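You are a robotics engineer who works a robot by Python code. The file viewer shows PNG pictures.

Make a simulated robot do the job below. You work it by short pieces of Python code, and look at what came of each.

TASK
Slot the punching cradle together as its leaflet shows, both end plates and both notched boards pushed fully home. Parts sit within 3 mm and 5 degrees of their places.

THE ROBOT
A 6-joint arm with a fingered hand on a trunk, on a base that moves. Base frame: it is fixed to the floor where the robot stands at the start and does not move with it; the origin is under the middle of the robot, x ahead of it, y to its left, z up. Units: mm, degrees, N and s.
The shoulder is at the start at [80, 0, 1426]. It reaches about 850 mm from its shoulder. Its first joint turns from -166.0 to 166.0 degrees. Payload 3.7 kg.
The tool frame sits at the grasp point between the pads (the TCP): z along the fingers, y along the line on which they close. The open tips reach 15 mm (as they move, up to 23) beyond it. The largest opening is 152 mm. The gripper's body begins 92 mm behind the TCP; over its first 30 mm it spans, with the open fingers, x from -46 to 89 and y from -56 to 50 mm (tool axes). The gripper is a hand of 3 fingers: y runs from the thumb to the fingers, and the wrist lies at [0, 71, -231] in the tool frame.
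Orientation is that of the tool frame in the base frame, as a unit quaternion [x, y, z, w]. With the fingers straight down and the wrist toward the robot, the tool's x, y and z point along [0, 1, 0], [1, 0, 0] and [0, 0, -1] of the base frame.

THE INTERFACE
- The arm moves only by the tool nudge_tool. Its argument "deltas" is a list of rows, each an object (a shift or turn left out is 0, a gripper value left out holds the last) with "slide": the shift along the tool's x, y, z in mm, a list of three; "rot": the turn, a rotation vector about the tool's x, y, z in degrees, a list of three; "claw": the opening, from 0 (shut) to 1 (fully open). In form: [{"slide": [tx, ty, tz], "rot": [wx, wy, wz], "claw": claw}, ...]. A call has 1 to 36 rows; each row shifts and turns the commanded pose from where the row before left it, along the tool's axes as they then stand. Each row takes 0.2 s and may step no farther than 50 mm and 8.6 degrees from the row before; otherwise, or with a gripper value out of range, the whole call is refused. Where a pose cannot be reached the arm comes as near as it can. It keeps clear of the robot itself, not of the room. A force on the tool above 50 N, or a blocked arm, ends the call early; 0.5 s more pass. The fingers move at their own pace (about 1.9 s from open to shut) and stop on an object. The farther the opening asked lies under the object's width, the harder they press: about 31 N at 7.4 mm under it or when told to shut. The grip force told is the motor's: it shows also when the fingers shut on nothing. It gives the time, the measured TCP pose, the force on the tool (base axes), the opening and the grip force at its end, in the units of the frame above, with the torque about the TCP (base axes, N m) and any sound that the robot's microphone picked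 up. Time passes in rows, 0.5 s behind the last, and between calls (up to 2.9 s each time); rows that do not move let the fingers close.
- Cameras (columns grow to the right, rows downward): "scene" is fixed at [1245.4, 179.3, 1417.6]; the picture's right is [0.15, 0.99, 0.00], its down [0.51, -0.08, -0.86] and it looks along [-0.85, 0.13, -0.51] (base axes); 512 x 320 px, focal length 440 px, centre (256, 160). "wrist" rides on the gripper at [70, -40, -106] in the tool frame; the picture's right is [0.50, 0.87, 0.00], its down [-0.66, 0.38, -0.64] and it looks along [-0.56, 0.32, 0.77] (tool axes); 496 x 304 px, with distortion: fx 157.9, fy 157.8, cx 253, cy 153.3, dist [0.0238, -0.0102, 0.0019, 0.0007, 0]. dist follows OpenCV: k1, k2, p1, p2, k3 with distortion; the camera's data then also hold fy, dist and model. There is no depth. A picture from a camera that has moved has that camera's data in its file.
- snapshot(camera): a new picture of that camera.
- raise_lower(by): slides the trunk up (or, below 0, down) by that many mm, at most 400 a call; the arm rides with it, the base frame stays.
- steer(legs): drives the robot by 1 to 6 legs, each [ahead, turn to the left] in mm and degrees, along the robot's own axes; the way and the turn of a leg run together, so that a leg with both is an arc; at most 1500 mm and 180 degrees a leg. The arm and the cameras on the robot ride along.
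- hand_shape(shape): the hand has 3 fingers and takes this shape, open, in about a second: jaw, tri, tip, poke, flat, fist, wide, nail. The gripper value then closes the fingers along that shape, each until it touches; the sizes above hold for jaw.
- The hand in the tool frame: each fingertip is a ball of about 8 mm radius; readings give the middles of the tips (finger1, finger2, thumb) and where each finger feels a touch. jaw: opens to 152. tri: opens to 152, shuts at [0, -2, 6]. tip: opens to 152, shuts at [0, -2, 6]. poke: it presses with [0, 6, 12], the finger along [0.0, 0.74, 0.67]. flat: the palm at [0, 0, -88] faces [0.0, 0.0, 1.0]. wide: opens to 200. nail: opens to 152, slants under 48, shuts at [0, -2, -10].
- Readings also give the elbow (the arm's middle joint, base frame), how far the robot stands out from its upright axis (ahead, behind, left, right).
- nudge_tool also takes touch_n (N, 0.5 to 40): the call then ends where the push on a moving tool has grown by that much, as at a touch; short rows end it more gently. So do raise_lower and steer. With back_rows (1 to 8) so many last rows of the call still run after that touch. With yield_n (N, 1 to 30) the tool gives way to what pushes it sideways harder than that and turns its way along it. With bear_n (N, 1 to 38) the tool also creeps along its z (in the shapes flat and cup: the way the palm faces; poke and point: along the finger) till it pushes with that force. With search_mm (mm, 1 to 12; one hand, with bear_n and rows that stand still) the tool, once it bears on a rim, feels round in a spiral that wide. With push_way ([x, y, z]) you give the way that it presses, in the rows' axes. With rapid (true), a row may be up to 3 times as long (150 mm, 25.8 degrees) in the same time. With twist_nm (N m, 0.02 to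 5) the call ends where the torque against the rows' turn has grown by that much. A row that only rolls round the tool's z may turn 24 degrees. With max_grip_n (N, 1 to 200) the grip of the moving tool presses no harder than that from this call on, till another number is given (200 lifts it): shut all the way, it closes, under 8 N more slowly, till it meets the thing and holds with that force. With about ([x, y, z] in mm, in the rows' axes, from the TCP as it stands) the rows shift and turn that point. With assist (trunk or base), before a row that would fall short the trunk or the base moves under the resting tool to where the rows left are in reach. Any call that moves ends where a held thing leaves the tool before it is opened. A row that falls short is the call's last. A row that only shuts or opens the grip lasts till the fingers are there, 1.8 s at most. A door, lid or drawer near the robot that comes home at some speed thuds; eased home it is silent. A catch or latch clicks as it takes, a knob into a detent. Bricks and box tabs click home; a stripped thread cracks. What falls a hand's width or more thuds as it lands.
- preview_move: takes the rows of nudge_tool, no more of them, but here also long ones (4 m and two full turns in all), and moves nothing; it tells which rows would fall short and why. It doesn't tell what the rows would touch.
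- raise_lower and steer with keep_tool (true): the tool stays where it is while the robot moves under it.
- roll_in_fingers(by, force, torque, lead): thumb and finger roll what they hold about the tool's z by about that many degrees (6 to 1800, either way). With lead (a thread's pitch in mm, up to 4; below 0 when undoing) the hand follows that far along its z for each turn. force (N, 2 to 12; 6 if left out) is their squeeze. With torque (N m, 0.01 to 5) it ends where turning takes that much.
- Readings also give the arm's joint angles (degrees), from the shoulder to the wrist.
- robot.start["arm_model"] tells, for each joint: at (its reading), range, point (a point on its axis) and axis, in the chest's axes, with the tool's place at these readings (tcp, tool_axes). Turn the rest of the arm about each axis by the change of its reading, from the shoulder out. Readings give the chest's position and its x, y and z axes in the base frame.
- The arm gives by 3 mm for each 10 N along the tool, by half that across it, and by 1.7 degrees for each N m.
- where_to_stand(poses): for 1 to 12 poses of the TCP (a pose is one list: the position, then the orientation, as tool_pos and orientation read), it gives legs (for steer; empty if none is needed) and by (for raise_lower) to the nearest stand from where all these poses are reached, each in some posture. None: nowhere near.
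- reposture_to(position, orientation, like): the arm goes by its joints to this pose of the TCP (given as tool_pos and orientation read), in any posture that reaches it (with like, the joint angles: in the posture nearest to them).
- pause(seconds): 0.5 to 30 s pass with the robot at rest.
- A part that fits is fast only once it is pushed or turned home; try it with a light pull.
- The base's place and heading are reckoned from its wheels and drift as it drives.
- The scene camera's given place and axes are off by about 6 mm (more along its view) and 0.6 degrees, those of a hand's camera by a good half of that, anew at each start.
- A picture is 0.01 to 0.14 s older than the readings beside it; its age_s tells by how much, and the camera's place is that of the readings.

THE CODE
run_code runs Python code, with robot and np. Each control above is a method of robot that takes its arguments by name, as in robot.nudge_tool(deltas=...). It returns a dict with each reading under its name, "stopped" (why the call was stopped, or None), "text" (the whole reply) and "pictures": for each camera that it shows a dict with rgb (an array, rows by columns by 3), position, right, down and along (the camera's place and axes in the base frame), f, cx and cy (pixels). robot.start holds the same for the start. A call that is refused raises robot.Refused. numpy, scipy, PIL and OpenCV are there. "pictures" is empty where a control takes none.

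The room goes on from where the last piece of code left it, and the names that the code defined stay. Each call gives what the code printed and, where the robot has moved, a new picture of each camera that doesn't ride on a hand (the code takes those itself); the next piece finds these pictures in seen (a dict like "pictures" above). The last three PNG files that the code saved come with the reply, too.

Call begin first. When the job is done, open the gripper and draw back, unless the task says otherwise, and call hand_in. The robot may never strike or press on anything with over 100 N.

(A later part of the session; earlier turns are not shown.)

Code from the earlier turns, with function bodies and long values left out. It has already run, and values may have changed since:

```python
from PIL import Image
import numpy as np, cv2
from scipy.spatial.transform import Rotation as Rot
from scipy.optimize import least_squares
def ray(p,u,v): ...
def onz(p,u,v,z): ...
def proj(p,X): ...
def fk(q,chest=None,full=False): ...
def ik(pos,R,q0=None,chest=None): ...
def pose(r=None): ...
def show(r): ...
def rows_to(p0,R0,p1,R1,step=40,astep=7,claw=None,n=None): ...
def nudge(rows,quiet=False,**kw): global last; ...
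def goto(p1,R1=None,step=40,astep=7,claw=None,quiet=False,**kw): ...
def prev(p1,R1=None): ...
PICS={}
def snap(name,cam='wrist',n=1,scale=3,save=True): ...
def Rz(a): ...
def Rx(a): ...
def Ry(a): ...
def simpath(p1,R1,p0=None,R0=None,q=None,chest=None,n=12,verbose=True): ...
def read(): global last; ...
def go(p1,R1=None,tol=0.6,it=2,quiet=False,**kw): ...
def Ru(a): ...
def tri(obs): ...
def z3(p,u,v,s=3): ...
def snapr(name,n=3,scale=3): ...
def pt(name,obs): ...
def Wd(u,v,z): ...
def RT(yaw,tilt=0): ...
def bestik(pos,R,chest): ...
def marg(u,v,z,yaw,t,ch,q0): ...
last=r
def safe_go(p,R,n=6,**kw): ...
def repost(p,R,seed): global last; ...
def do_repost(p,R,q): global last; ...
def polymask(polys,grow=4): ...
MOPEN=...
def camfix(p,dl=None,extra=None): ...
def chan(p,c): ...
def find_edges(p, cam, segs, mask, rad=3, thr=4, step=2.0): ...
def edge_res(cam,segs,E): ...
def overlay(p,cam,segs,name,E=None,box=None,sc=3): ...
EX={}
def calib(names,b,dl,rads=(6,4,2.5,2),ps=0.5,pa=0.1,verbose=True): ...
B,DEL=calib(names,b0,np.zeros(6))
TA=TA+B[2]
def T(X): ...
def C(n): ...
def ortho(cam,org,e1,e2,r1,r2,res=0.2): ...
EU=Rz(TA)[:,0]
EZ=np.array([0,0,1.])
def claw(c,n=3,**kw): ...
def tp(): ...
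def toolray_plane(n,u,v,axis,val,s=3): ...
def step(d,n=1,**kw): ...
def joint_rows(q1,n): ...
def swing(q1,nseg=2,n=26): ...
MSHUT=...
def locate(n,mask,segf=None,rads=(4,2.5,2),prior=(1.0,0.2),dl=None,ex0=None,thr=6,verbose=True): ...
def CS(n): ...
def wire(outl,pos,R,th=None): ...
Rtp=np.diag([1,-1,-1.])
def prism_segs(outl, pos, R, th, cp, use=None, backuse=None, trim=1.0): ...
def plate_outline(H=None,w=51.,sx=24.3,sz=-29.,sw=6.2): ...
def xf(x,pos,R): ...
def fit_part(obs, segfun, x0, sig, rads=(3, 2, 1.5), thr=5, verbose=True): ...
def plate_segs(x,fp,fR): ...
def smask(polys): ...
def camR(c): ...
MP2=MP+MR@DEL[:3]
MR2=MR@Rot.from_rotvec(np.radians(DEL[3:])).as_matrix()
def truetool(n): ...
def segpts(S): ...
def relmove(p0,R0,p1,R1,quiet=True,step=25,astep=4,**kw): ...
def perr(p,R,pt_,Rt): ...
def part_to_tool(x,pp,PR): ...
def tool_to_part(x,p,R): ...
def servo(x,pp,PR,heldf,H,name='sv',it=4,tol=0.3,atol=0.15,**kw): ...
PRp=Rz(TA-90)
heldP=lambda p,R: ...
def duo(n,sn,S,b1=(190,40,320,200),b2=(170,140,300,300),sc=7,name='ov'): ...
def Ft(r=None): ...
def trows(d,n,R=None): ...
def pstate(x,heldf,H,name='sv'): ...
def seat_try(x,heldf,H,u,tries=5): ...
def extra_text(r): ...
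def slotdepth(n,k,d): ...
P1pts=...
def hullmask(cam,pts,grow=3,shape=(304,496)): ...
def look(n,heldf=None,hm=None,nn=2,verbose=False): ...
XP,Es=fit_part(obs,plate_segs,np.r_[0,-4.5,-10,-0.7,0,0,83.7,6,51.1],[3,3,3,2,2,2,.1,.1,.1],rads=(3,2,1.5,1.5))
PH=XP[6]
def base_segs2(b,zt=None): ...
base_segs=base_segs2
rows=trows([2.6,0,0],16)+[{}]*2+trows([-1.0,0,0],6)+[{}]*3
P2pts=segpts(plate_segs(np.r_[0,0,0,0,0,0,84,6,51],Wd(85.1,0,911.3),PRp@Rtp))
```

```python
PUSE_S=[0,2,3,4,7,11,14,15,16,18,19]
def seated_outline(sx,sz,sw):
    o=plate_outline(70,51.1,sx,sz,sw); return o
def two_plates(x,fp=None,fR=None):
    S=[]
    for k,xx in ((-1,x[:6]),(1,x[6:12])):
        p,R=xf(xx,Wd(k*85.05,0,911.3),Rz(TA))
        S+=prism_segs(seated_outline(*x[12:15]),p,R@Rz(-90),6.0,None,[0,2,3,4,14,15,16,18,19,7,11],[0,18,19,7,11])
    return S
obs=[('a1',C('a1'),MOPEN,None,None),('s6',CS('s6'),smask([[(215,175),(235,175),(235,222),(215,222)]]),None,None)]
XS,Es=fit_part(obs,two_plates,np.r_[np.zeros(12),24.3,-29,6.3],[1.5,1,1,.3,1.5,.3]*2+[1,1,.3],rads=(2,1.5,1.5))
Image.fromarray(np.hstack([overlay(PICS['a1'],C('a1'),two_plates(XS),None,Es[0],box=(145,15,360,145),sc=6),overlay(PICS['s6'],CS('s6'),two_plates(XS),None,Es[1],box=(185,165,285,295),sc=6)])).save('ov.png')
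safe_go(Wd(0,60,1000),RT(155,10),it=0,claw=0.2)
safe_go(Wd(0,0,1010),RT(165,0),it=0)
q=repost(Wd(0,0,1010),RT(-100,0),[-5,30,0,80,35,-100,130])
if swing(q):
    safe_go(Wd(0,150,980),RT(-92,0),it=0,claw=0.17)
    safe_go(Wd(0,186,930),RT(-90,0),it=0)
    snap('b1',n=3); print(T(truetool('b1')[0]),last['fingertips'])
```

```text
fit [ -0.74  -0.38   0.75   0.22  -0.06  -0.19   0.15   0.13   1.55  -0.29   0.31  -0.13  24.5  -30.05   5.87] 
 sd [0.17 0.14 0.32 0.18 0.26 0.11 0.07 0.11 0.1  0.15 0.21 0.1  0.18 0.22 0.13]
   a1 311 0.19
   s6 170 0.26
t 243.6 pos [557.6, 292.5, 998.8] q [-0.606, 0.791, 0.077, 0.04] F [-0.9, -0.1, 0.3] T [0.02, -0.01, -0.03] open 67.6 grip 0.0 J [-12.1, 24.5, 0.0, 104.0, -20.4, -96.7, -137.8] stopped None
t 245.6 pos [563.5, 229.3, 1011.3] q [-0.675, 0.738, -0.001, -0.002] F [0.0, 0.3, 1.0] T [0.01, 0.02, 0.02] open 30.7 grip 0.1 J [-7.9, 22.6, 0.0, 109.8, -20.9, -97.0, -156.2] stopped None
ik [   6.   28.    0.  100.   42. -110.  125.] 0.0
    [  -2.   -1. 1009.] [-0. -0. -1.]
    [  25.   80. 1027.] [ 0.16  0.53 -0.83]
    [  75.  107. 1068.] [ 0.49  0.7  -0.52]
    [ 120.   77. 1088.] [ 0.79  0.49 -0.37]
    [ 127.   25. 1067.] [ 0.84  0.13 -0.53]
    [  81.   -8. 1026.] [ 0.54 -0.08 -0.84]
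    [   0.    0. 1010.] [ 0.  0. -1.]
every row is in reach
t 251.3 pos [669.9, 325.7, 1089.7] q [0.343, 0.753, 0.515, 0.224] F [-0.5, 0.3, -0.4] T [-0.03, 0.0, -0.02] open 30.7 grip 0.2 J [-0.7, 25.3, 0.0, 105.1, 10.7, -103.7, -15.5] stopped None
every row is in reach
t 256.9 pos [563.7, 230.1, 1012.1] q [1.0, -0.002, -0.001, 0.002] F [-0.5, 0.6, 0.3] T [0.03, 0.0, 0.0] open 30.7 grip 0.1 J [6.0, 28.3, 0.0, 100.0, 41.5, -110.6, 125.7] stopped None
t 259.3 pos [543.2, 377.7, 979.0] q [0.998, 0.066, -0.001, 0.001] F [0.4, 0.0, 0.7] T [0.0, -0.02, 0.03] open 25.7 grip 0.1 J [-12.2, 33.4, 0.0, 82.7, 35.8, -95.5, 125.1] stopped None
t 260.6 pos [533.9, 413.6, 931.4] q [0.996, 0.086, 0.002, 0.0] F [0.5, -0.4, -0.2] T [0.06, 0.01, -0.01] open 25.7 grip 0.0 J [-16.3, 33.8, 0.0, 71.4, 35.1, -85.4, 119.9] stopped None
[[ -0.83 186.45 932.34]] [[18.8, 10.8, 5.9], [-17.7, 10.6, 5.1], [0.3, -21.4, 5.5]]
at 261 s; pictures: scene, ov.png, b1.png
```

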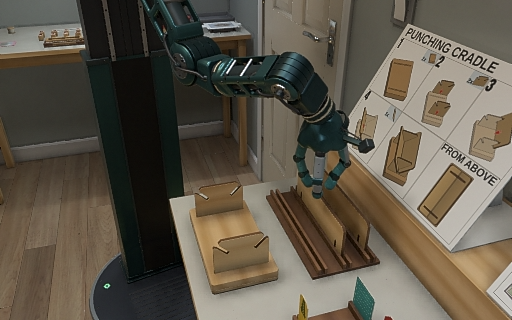

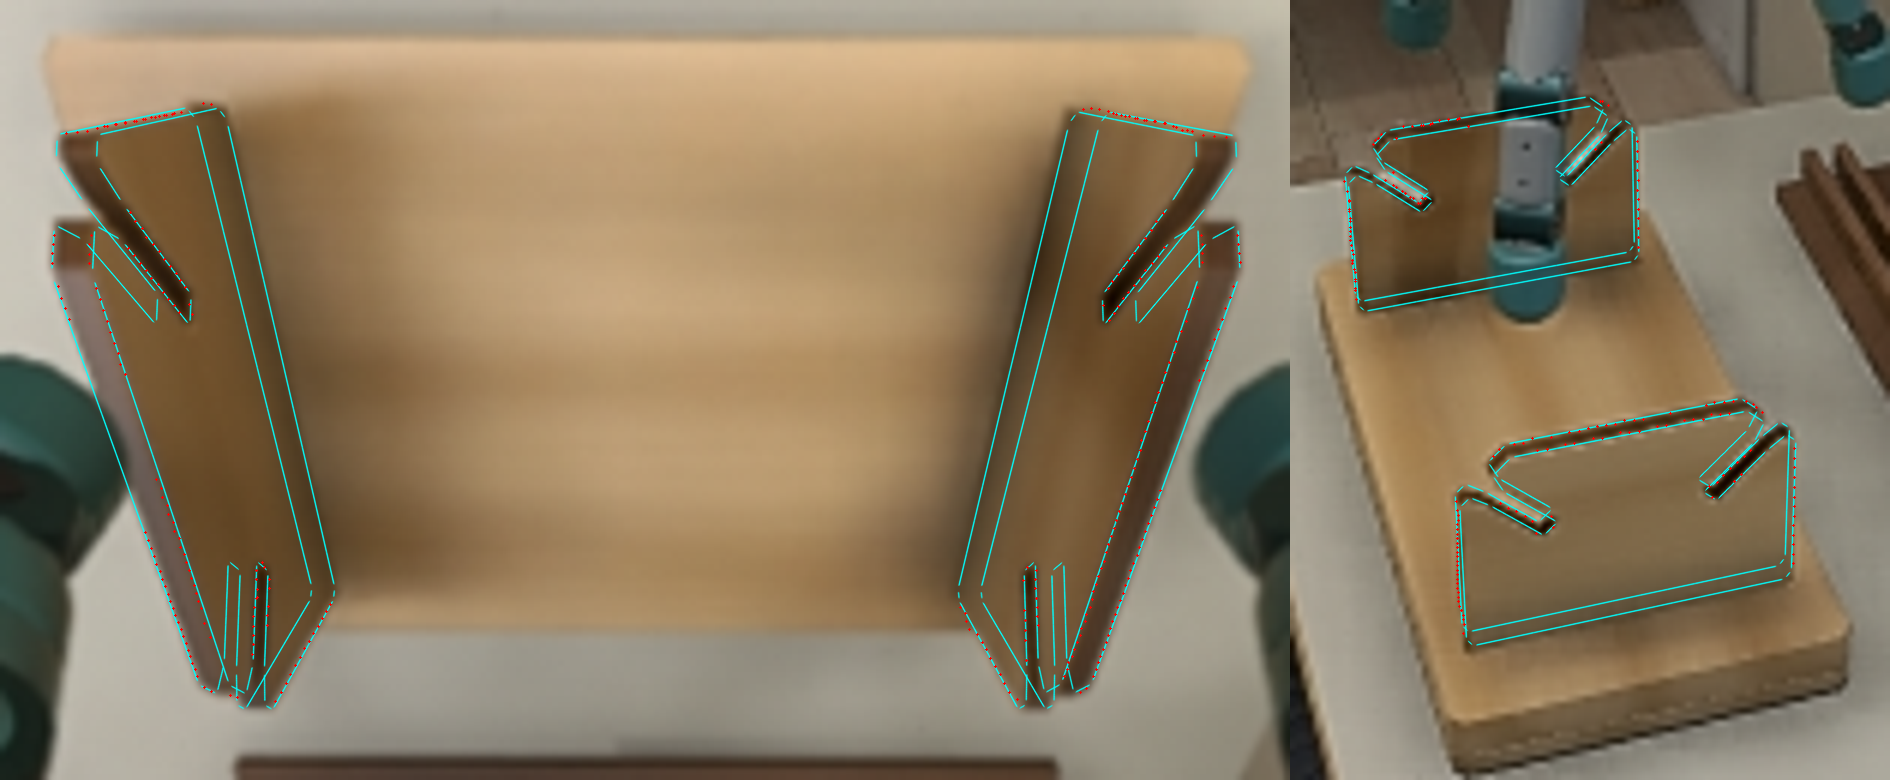

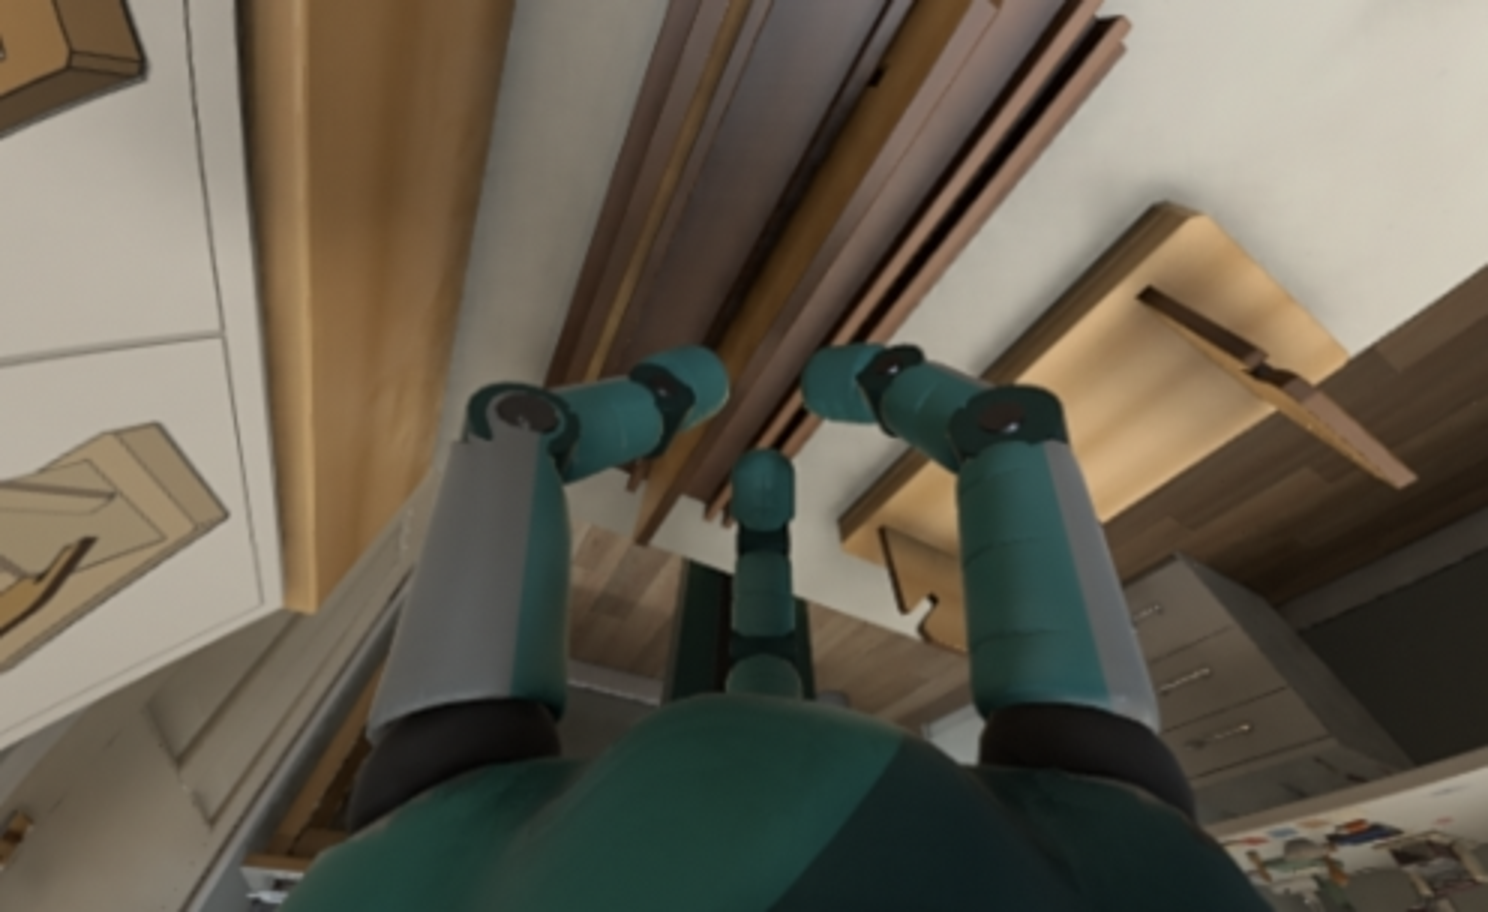

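```python
p,R=truetool('b1')
r=relmove(p,R,Wd(-0.3,185.8,889.5),RT(-90,0),step=8,touch_n=4)
snap('b2',n=2,save=False); print(T(truetool('b2')[0]),Ft())
if not r['stopped']:
    r=claw(0.0,n=4); print([l for l in r['text'].split('\n') if l.startswith('touch')],Ft())
    snap('b3',n=3,save=False)
    r=nudge(trows([0,0,30],8),touch_n=8); read(); print(Ft())
    snap('b4',n=3)
```

```text
[[ -0.28 187.88 888.72]] [ 0.38 -0.14 -0.08]
t 264.9 pos [532.3, 413.9, 887.4] q [0.996, 0.085, -0.003, 0.0] F [-0.3, -0.1, -0.3] T [0.0, -0.02, -0.01] open 6.1 grip 30.8 J [-16.3, 33.7, 0.0, 62.0, 36.2, -77.9, 114.6] stopped None
tips [[5.8, 3.3, 3.1], [-5.8, 3.3, 4.0], [0.5, -12.8, 7.2]]
['touch: [-, [-3.2, -0.1, 6.1], [0.1, -7.6, 6.6]]'] [-0.07  0.16  0.1 ]
t 266.9 pos [531.8, 411.5, 917.1] q [0.996, 0.085, -0.002, 0.0] F [-0.2, 0.1, -0.7] T [-0.01, 0.02, 0.02] open 6.2 grip 30.3 J [-16.1, 33.6, 0.0, 68.7, 35.6, -83.3, 118.4] stopped None
[-0.18  0.42 -0.56]
at 267 s; pictures: scene, b4.png
```

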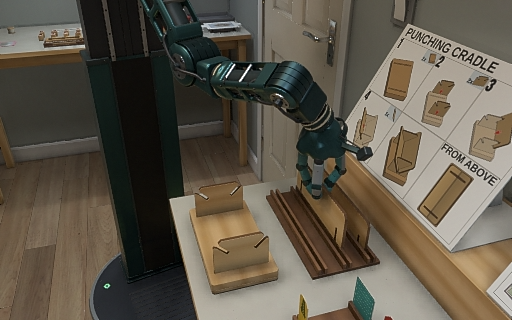

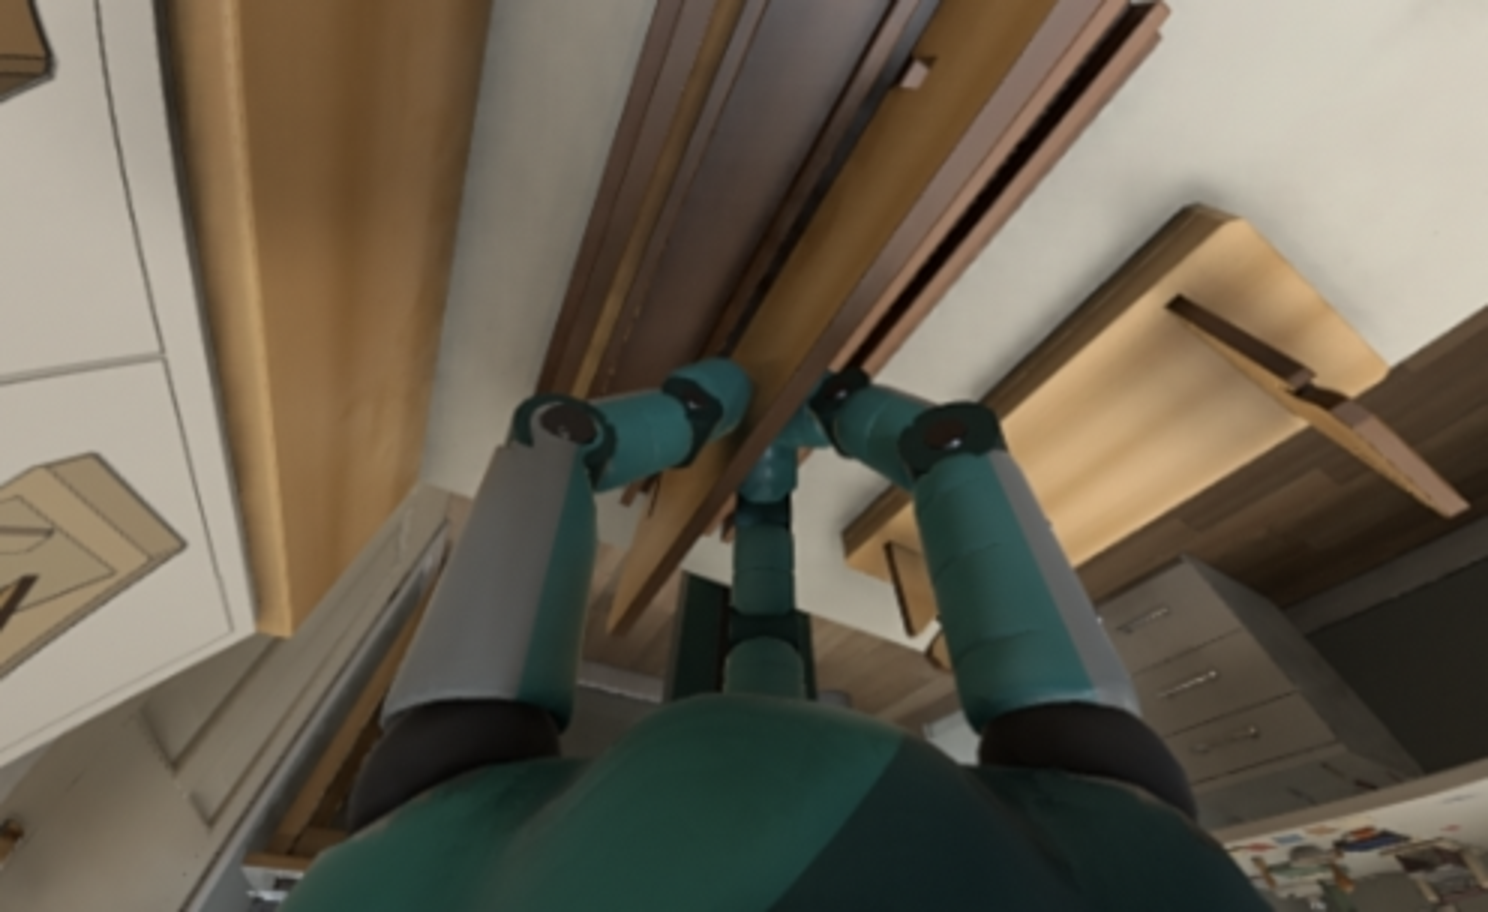

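```python
def board_outline(H=74.5,L=110.,nd=44.6,nw=6.4,ns=85.):
    h=[(L-8,0),(L,-8),(L,-H),(ns+nw/2+2,-H),(ns+nw/2,-H+5),(ns+nw/2,-nd),(ns-nw/2,-nd),(ns-nw/2,-H+5),(ns-nw/2-2,-H)]
    h=[np.array(x,float) for x in h]
    return np.array(h+[(-x,z) for x,z in h[::-1]])
BUSE=[0,1,2,4,5,6,8,10,11,12,14,15,16,17]; BBACK=[0,1,15,16,17,8]
def board_segs(x,fp,fR):
    p,R=xf(x,fp,fR); return prism_segs(board_outline(x[6],110.,x[8]),p,R@Rtp,x[7],None,BUSE,BBACK)
XB=np.r_[0,-4,-13.3,0,0,0,74.5,6,44.6]
heldB=lambda p,R: board_segs(XB,p,R)
def board_target(side,s,n=0,u=0):
    # side +1: far (+v), -1: near ; s: way out along the slot from home ; n: offset along the upward normal
    d=np.array([0,side,1])/2**.5; nn=np.array([0,-side,1])/2**.5
    c=np.array([u,side*24.5,882.4])+d*(XB[8]+s)+nn*n
    return Wd(*c),Rz(TA)@Rx(-45*side)
safe_go(Wd(0,184,985),RT(-90,0),it=0,step=20)
look('b5',heldB,nn=3,verbose=True); snap('s7','scene',n=4,save=False)
tp_,tR_=part_to_tool(XB,*board_target(1,95)); print(T(tp_))
safe_go(tp_,tR_,it=0,step=20,astep=4)
look('b6',heldB,nn=4,verbose=True); snap('s8','scene',n=4,save=False)
duo('b6','s8',heldB(*truetool('b6'))+two_plates(XS),b1=(180,0,370,230),b2=(190,90,380,320),sc=5); duo('b6','s8',[],name='ov2',b1=(180,0,370,230),b2=(190,90,380,320),sc=5)
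```

```text
t 269.2 pos [532.8, 412.2, 986.3] q [0.996, 0.086, -0.001, -0.001] F [-0.6, -0.3, -1.1] T [0.0, 0.05, -0.01] open 6.2 grip 30.6 J [-16.0, 36.2, 0.0, 79.1, 35.4, -93.9, 125.8] stopped None
locate b5 98 0.05 [-1.06  0.5  -0.58 -0.15 -0.03  0.  ]
[[  0.   110.98 974.54]]
t 272.5 pos [547.8, 338.7, 975.2] q [0.92, 0.078, 0.034, 0.382] F [0.0, 0.1, -0.8] T [0.01, 0.0, 0.01] open 6.3 grip 31.3 J [-26.5, 47.6, 0.0, 50.0, -4.3, -100.4, 126.2] stopped None
locate b6 57 0.05 [-0.51  0.49  0.63 -0.08 -0.01 -0.08]
at 272 s; pictures: scene, ov.png, ov2.png
```

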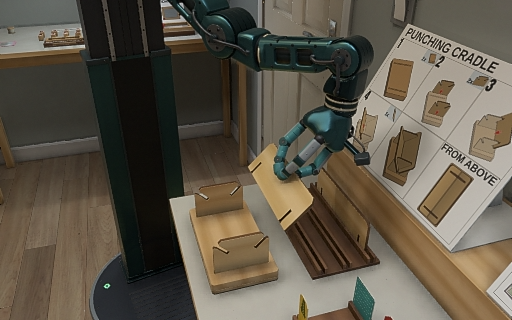

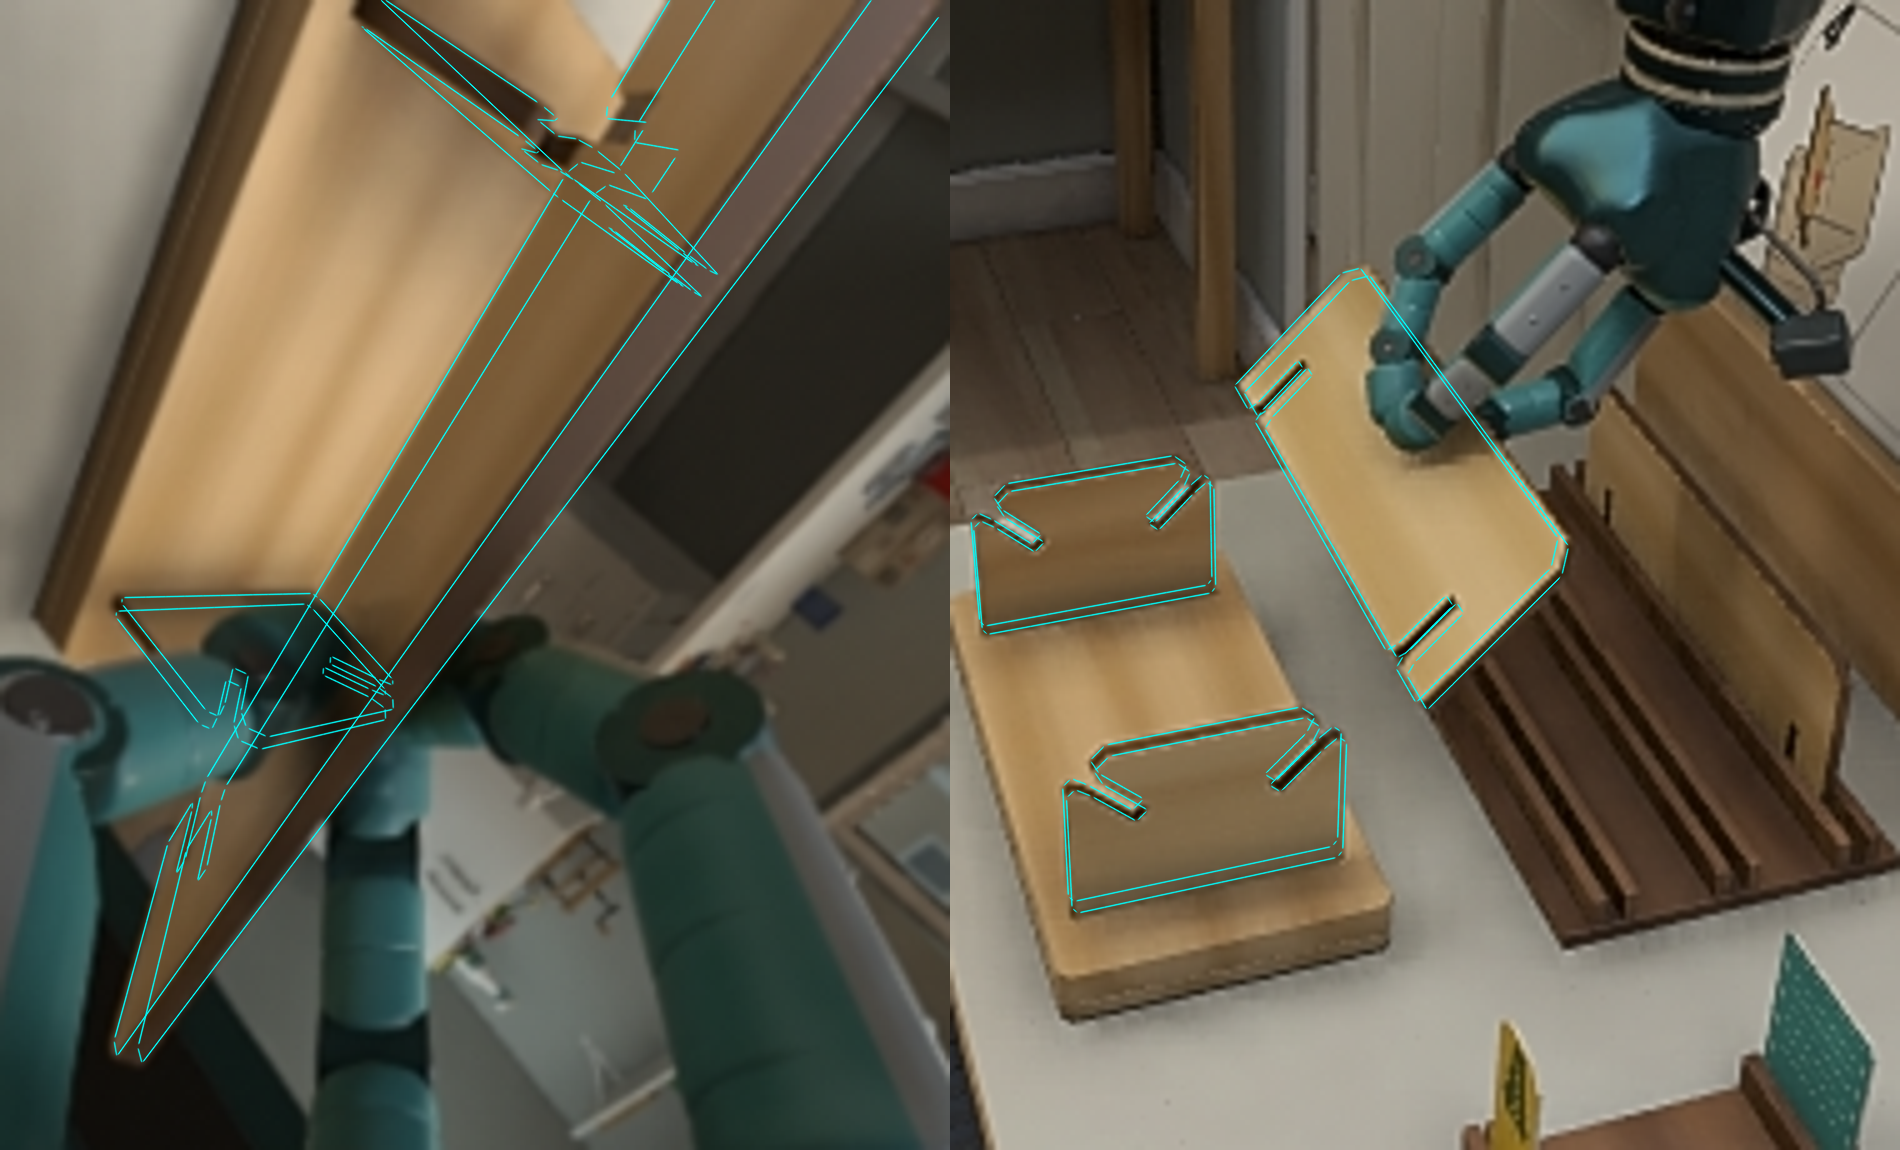

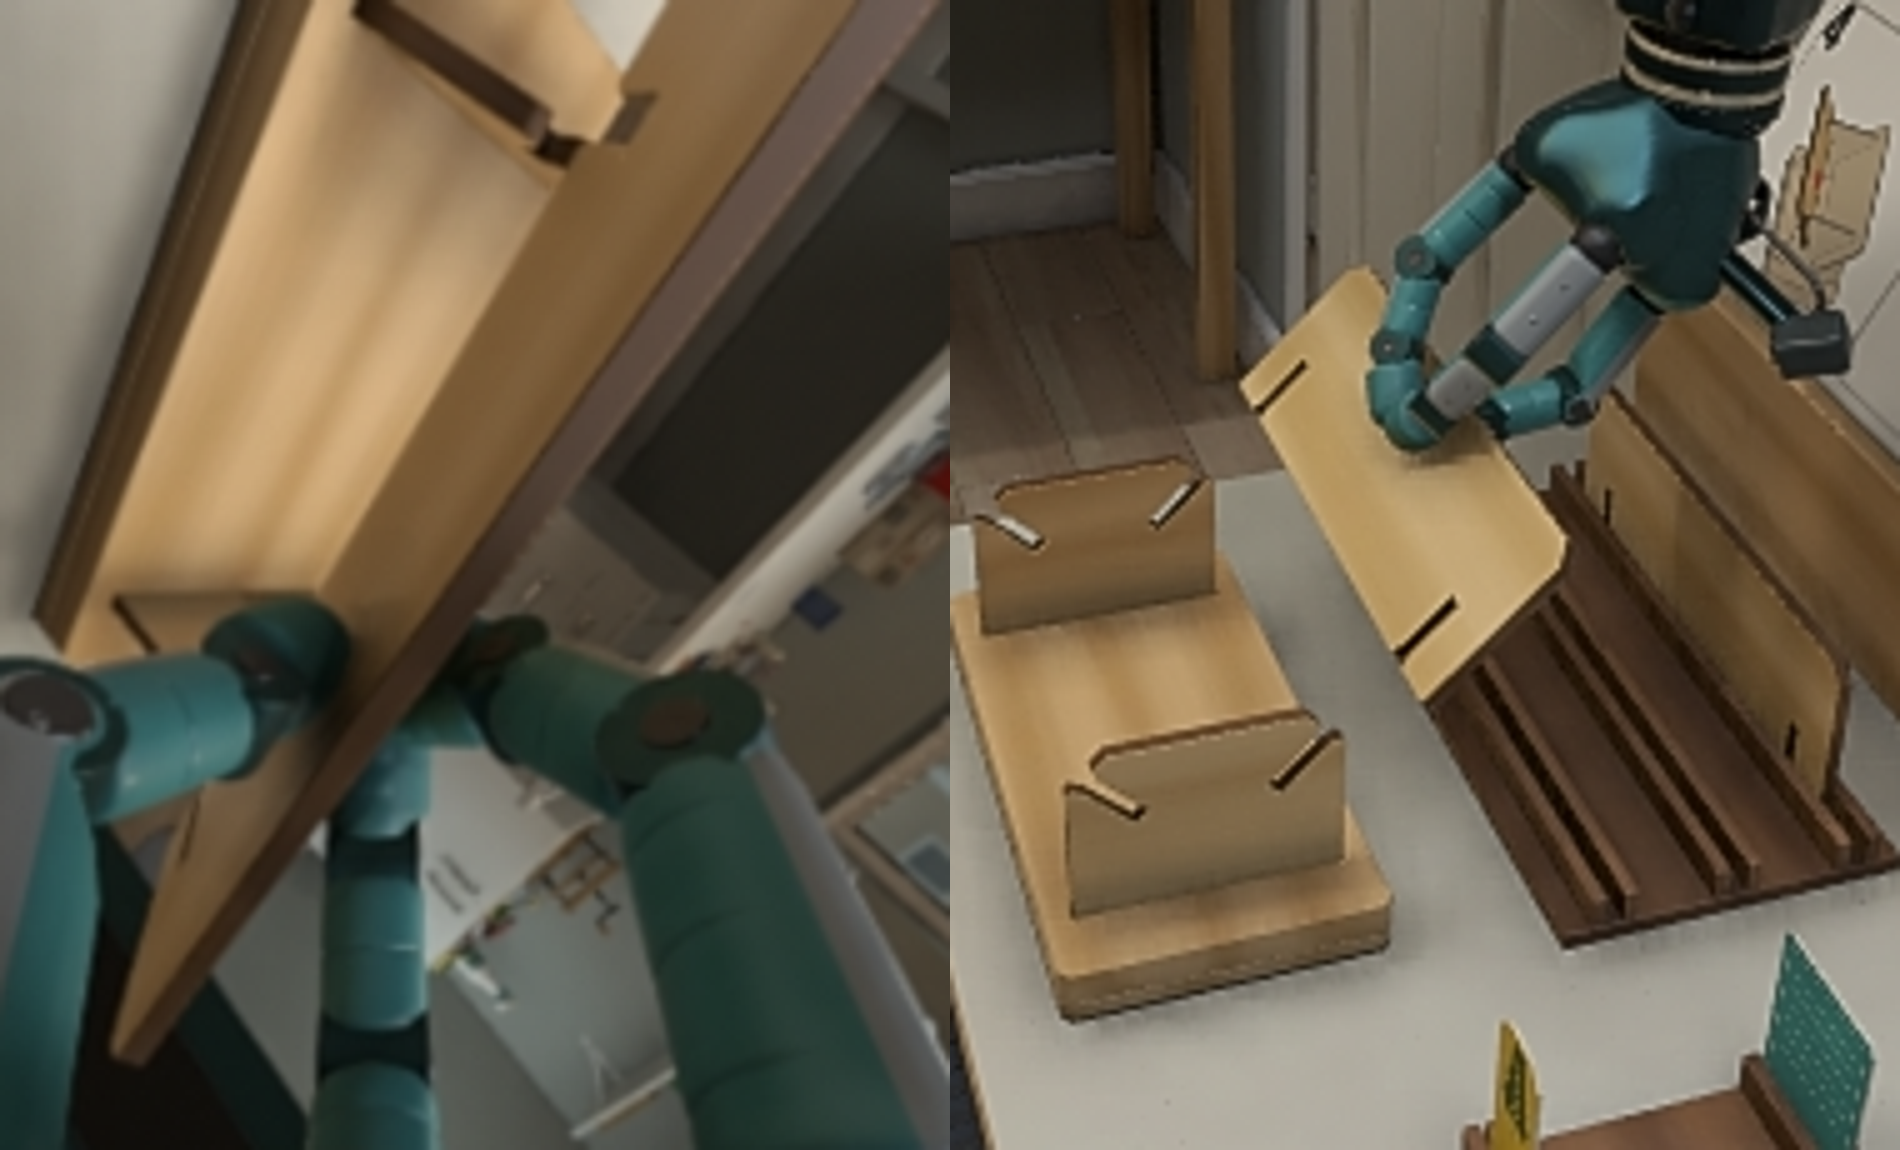

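```python
def greenmask(n,grow=2):
    a=PICS[n]['rgb'].astype(int); m=((a[...,1]>a[...,0]+3)&(a[...,2]>a[...,0]-2)).astype(np.uint8)
    m=cv2.morphologyEx(m,cv2.MORPH_OPEN,np.ones((2,2),np.uint8))
    m=cv2.morphologyEx(m,cv2.MORPH_CLOSE,np.ones((9,9),np.uint8))
    return cv2.dilate(m,np.ones((2*grow+1,)*2,np.uint8))>0
def fitboard(wn,sn,x0,sig=(3,3,3,2,2,2,.5,.1,.5),rads=(5,3,2,1.5)):
    obs=[(wn,C(wn),MSHUT,*truetool(wn)),(sn,CS(sn),greenmask(sn),*truetool(wn))]
    return fit_part(obs,board_segs,x0,sig,rads=rads)+(obs,)
x5,E5,o5=fitboard('b5','s7',np.r_[2,-4,-13.3,0,0,0,74.5,6,44.6])
x6,E6,o6=fitboard('b6','s8',np.r_[2,-4,-13.3,0,0,0,74.5,6,44.6])
def showfit(x,Es,obs,segf,b1,b2,sc=5,name='ov'):
    Image.fromarray(np.hstack([overlay(PICS[o[0]],o[1],segf(x,o[3],o[4]),None,E,box=b,sc=sc) for o,E,b in zip(obs,Es,(b1,b2))])).save(name+'.png')
showfit(x5,E5,o5,board_segs,(180,0,370,230),(210,70,400,300),name='ov')
showfit(x6,E6,o6,board_segs,(180,0,370,230),(190,90,380,320),name='ov2')
```

```text
fit [  2.61  -4.68 -13.87  -0.9    0.16  -0.12  75.31   5.96  45.08] 
 sd [0.17 0.07 0.17 0.06 0.1  0.04 0.23 0.05 0.35]
   b5 169 0.17
   s7 132 0.16
fit [  1.83  -5.24 -15.19  -0.81  -0.27  -0.17  74.47   6.13  45.  ] 
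 sd [0.14 0.05 0.11 0.05 0.06 0.02 0.15 0.05 0.26]
   b6 188 0.11
   s8 150 0.13
at 272 s; pictures: ov.png, ov2.png
```

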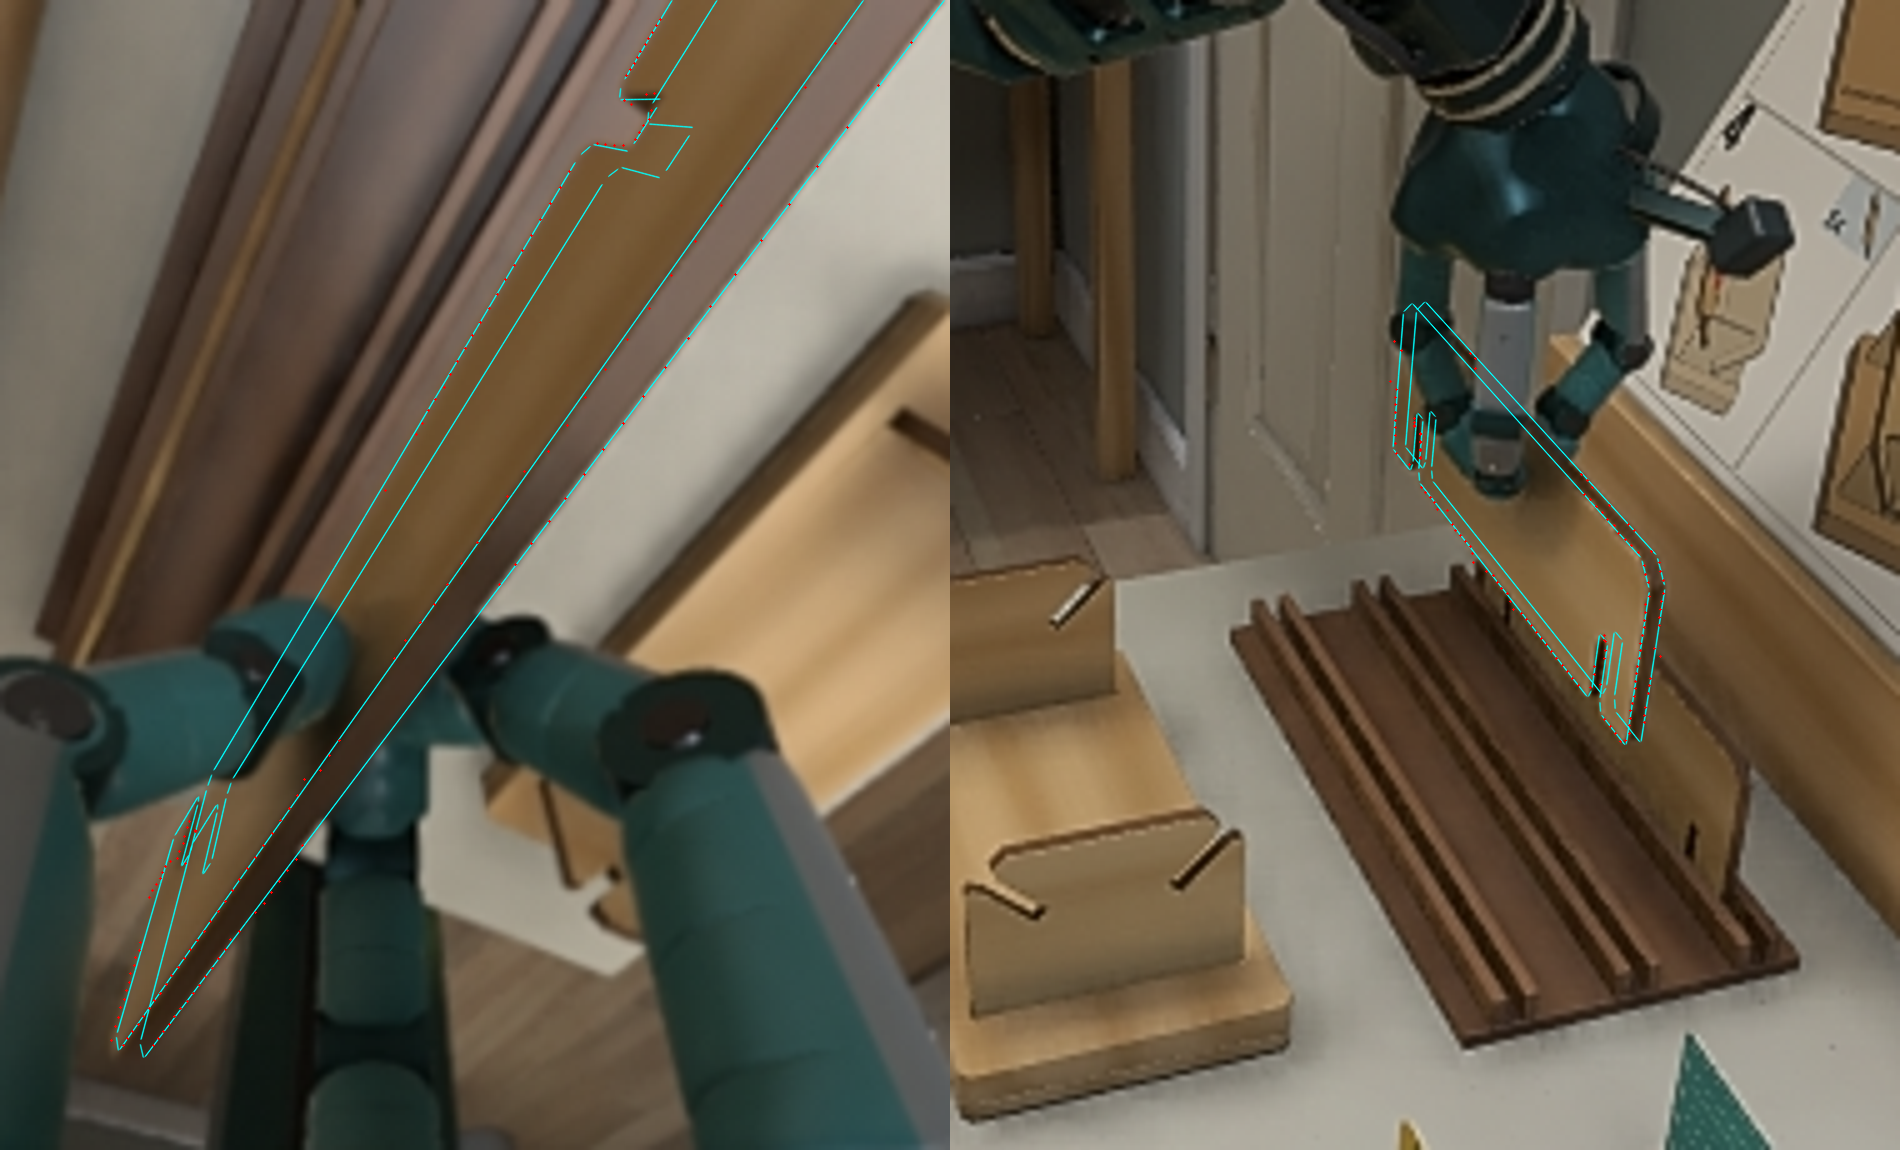

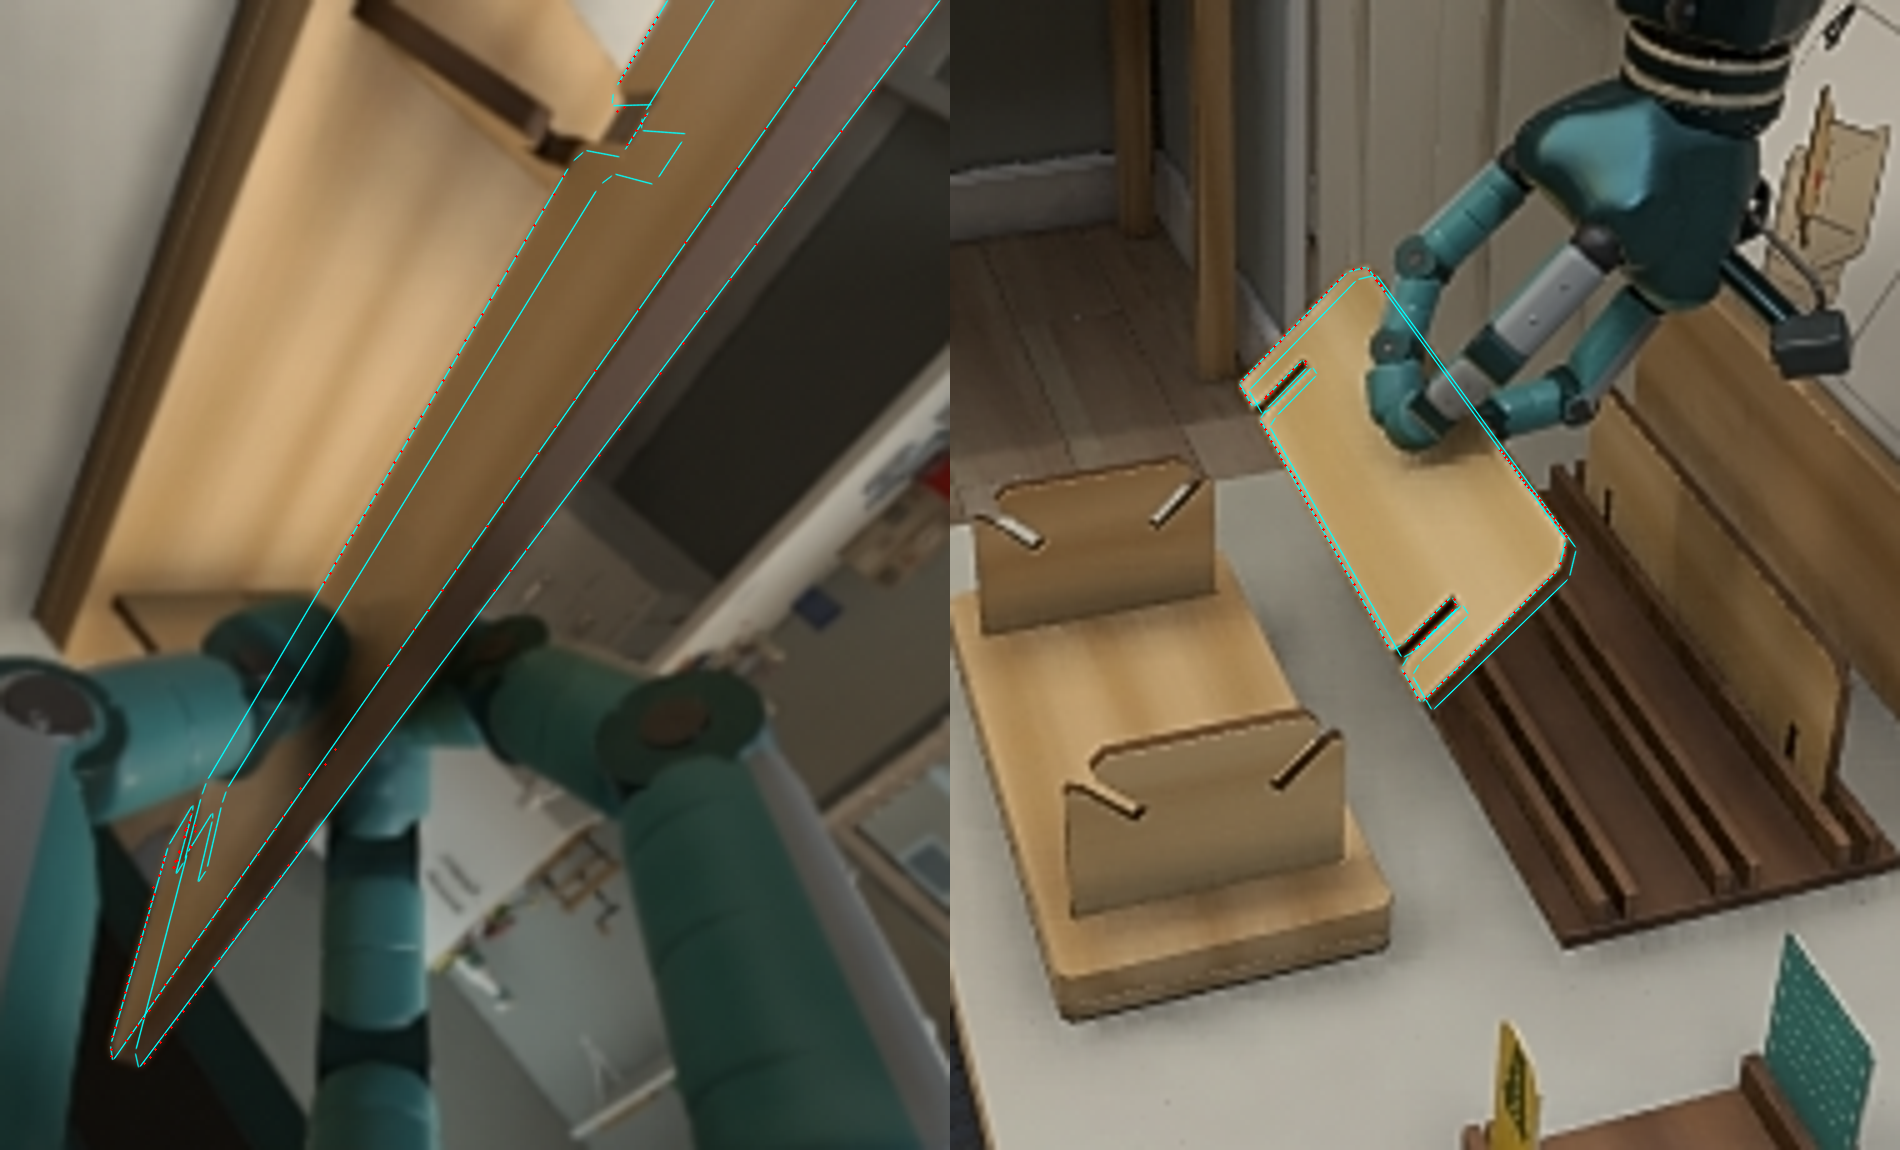

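```python
obs=[(n,C(n),MSHUT,*truetool(n)) for n in ('b5','b6')]
xw,Es=fit_part(obs,board_segs,np.r_[3,-4.7,-14,-.8,0,0,75,6,45],(3,3,3,2,2,2,.02,.02,.02),rads=(2,1.5,1.5))
showfit(xw,Es,obs,board_segs,(240,0,340,100),(240,0,340,100),sc=9)
XB=xw.copy()
PL=two_plates(XS)
def plate_wire_in():
    # plate edges for the wrist camera, without hidden ones
    return PL
def look2(wn='sv',sn='ss',nn=3,verbose=True,extra=()):
    snap(wn,n=nn,save=False); snap(sn,'scene',n=nn,save=False); EX.pop(wn,None)
    p=PICS[wn]; ex=np.zeros(6)
    bs=base_segs(B); gm=greenmask(sn)
    def tool_of(ex):
        c=camfix(p,DEL,ex); R=camR(c)@MR2.T; return c['position']-R@MP2,R
    for rad in (3,2,1.5):
        c=camfix(p,DEL,ex); tl=tool_of(ex); hb=heldB(*tl)
        m=MSHUT|hullmask(c,segpts(hb),2)
        for pts in extra: m=m|hullmask(c,pts,2)
        mb=m.copy()
        for pts in (P1pts,P2pts): mb|=hullmask(c,pts,2)
        E1=find_edges(p,c,bs,mb,rad=rad,thr=6); E2=find_edges(p,c,PL,m,rad=rad,thr=6,step=1.5)
        ms_=gm.copy()
        cs=CS(sn)
        ms_|=hullmask(cs,P2pts,1,(320,512))
        for pts in extra: ms_|=hullmask(cs,pts,1,(320,512))
        E3=find_edges(PICS[sn],cs,hb,ms_,rad=rad,thr=6,step=1.5)
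        def f(x):
            c=camfix(p,DEL,x)
            r=np.r_[edge_res(c,bs,E1),edge_res(c,PL,E2),edge_res(cs,heldB(*tool_of(x)),E3)*.7]/0.3
            r=np.sign(r)*np.sqrt(np.log1p(r*r)); return np.r_[r,x[:3]/.7,x[3:]/.1]
        ex=least_squares(f,ex,max_nfev=20).x
    EX[wn]=ex; p['E']=np.vstack([E1,E2]); PICS[sn]['E']=E3
    if verbose: print('  edges',len(E1),len(E2),len(E3),'ex',ex)
    return tool_of(ex)
def bstate(side,tl,x=None):
    a,b=tool_to_part(XB if x is None else x,*tl); p0,R0=board_target(side,0)
    out=[]
    for xx in (-85,85):
        for zz in (-45,-75):
            out.append(R0.T@(a+b@[xx,0,zz]-p0)-[xx,0,zz])
    out=np.array(out); ang=np.degrees(Rot.from_matrix(R0.T@b).as_rotvec())
    F=R0.T@np.array(last.get('mean force',last['wrist_force'])); Tq=R0.T@np.array(last['ft_torque'])
    print('notchtop A(x,y,s)',out[0],'B',out[2],'| lead A',out[1],'B',out[3],'| ang',ang,'F',F,'Tq',Tq)
    return out,ang
tl=look2(); bstate(1,tl)
```

```text
fit [  3.05  -5.75 -16.62  -1.08  -0.13  -0.16  75.     6.    45.  ] 
 sd [0.24 0.12 0.33 0.07 0.17 0.06 0.02 0.02 0.02]
   b5 172 0.28
   b6 196 0.16
  edges 56 50 148 ex [ 0.16  1.16  2.06  0.18 -0.18 -0.15]
notchtop A(x,y,s) [ 3.07  1.2  95.21] B [ 3.07  1.15 95.63] | lead A [ 3.14  0.75 95.21] B [ 3.14  0.7  95.64] | ang [-0.86 -0.14 -0.02] F [ 0.25  0.14 -0.82] Tq [ 0.01 -0.01  0.01]
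at 272 s; pictures: ov.png
```

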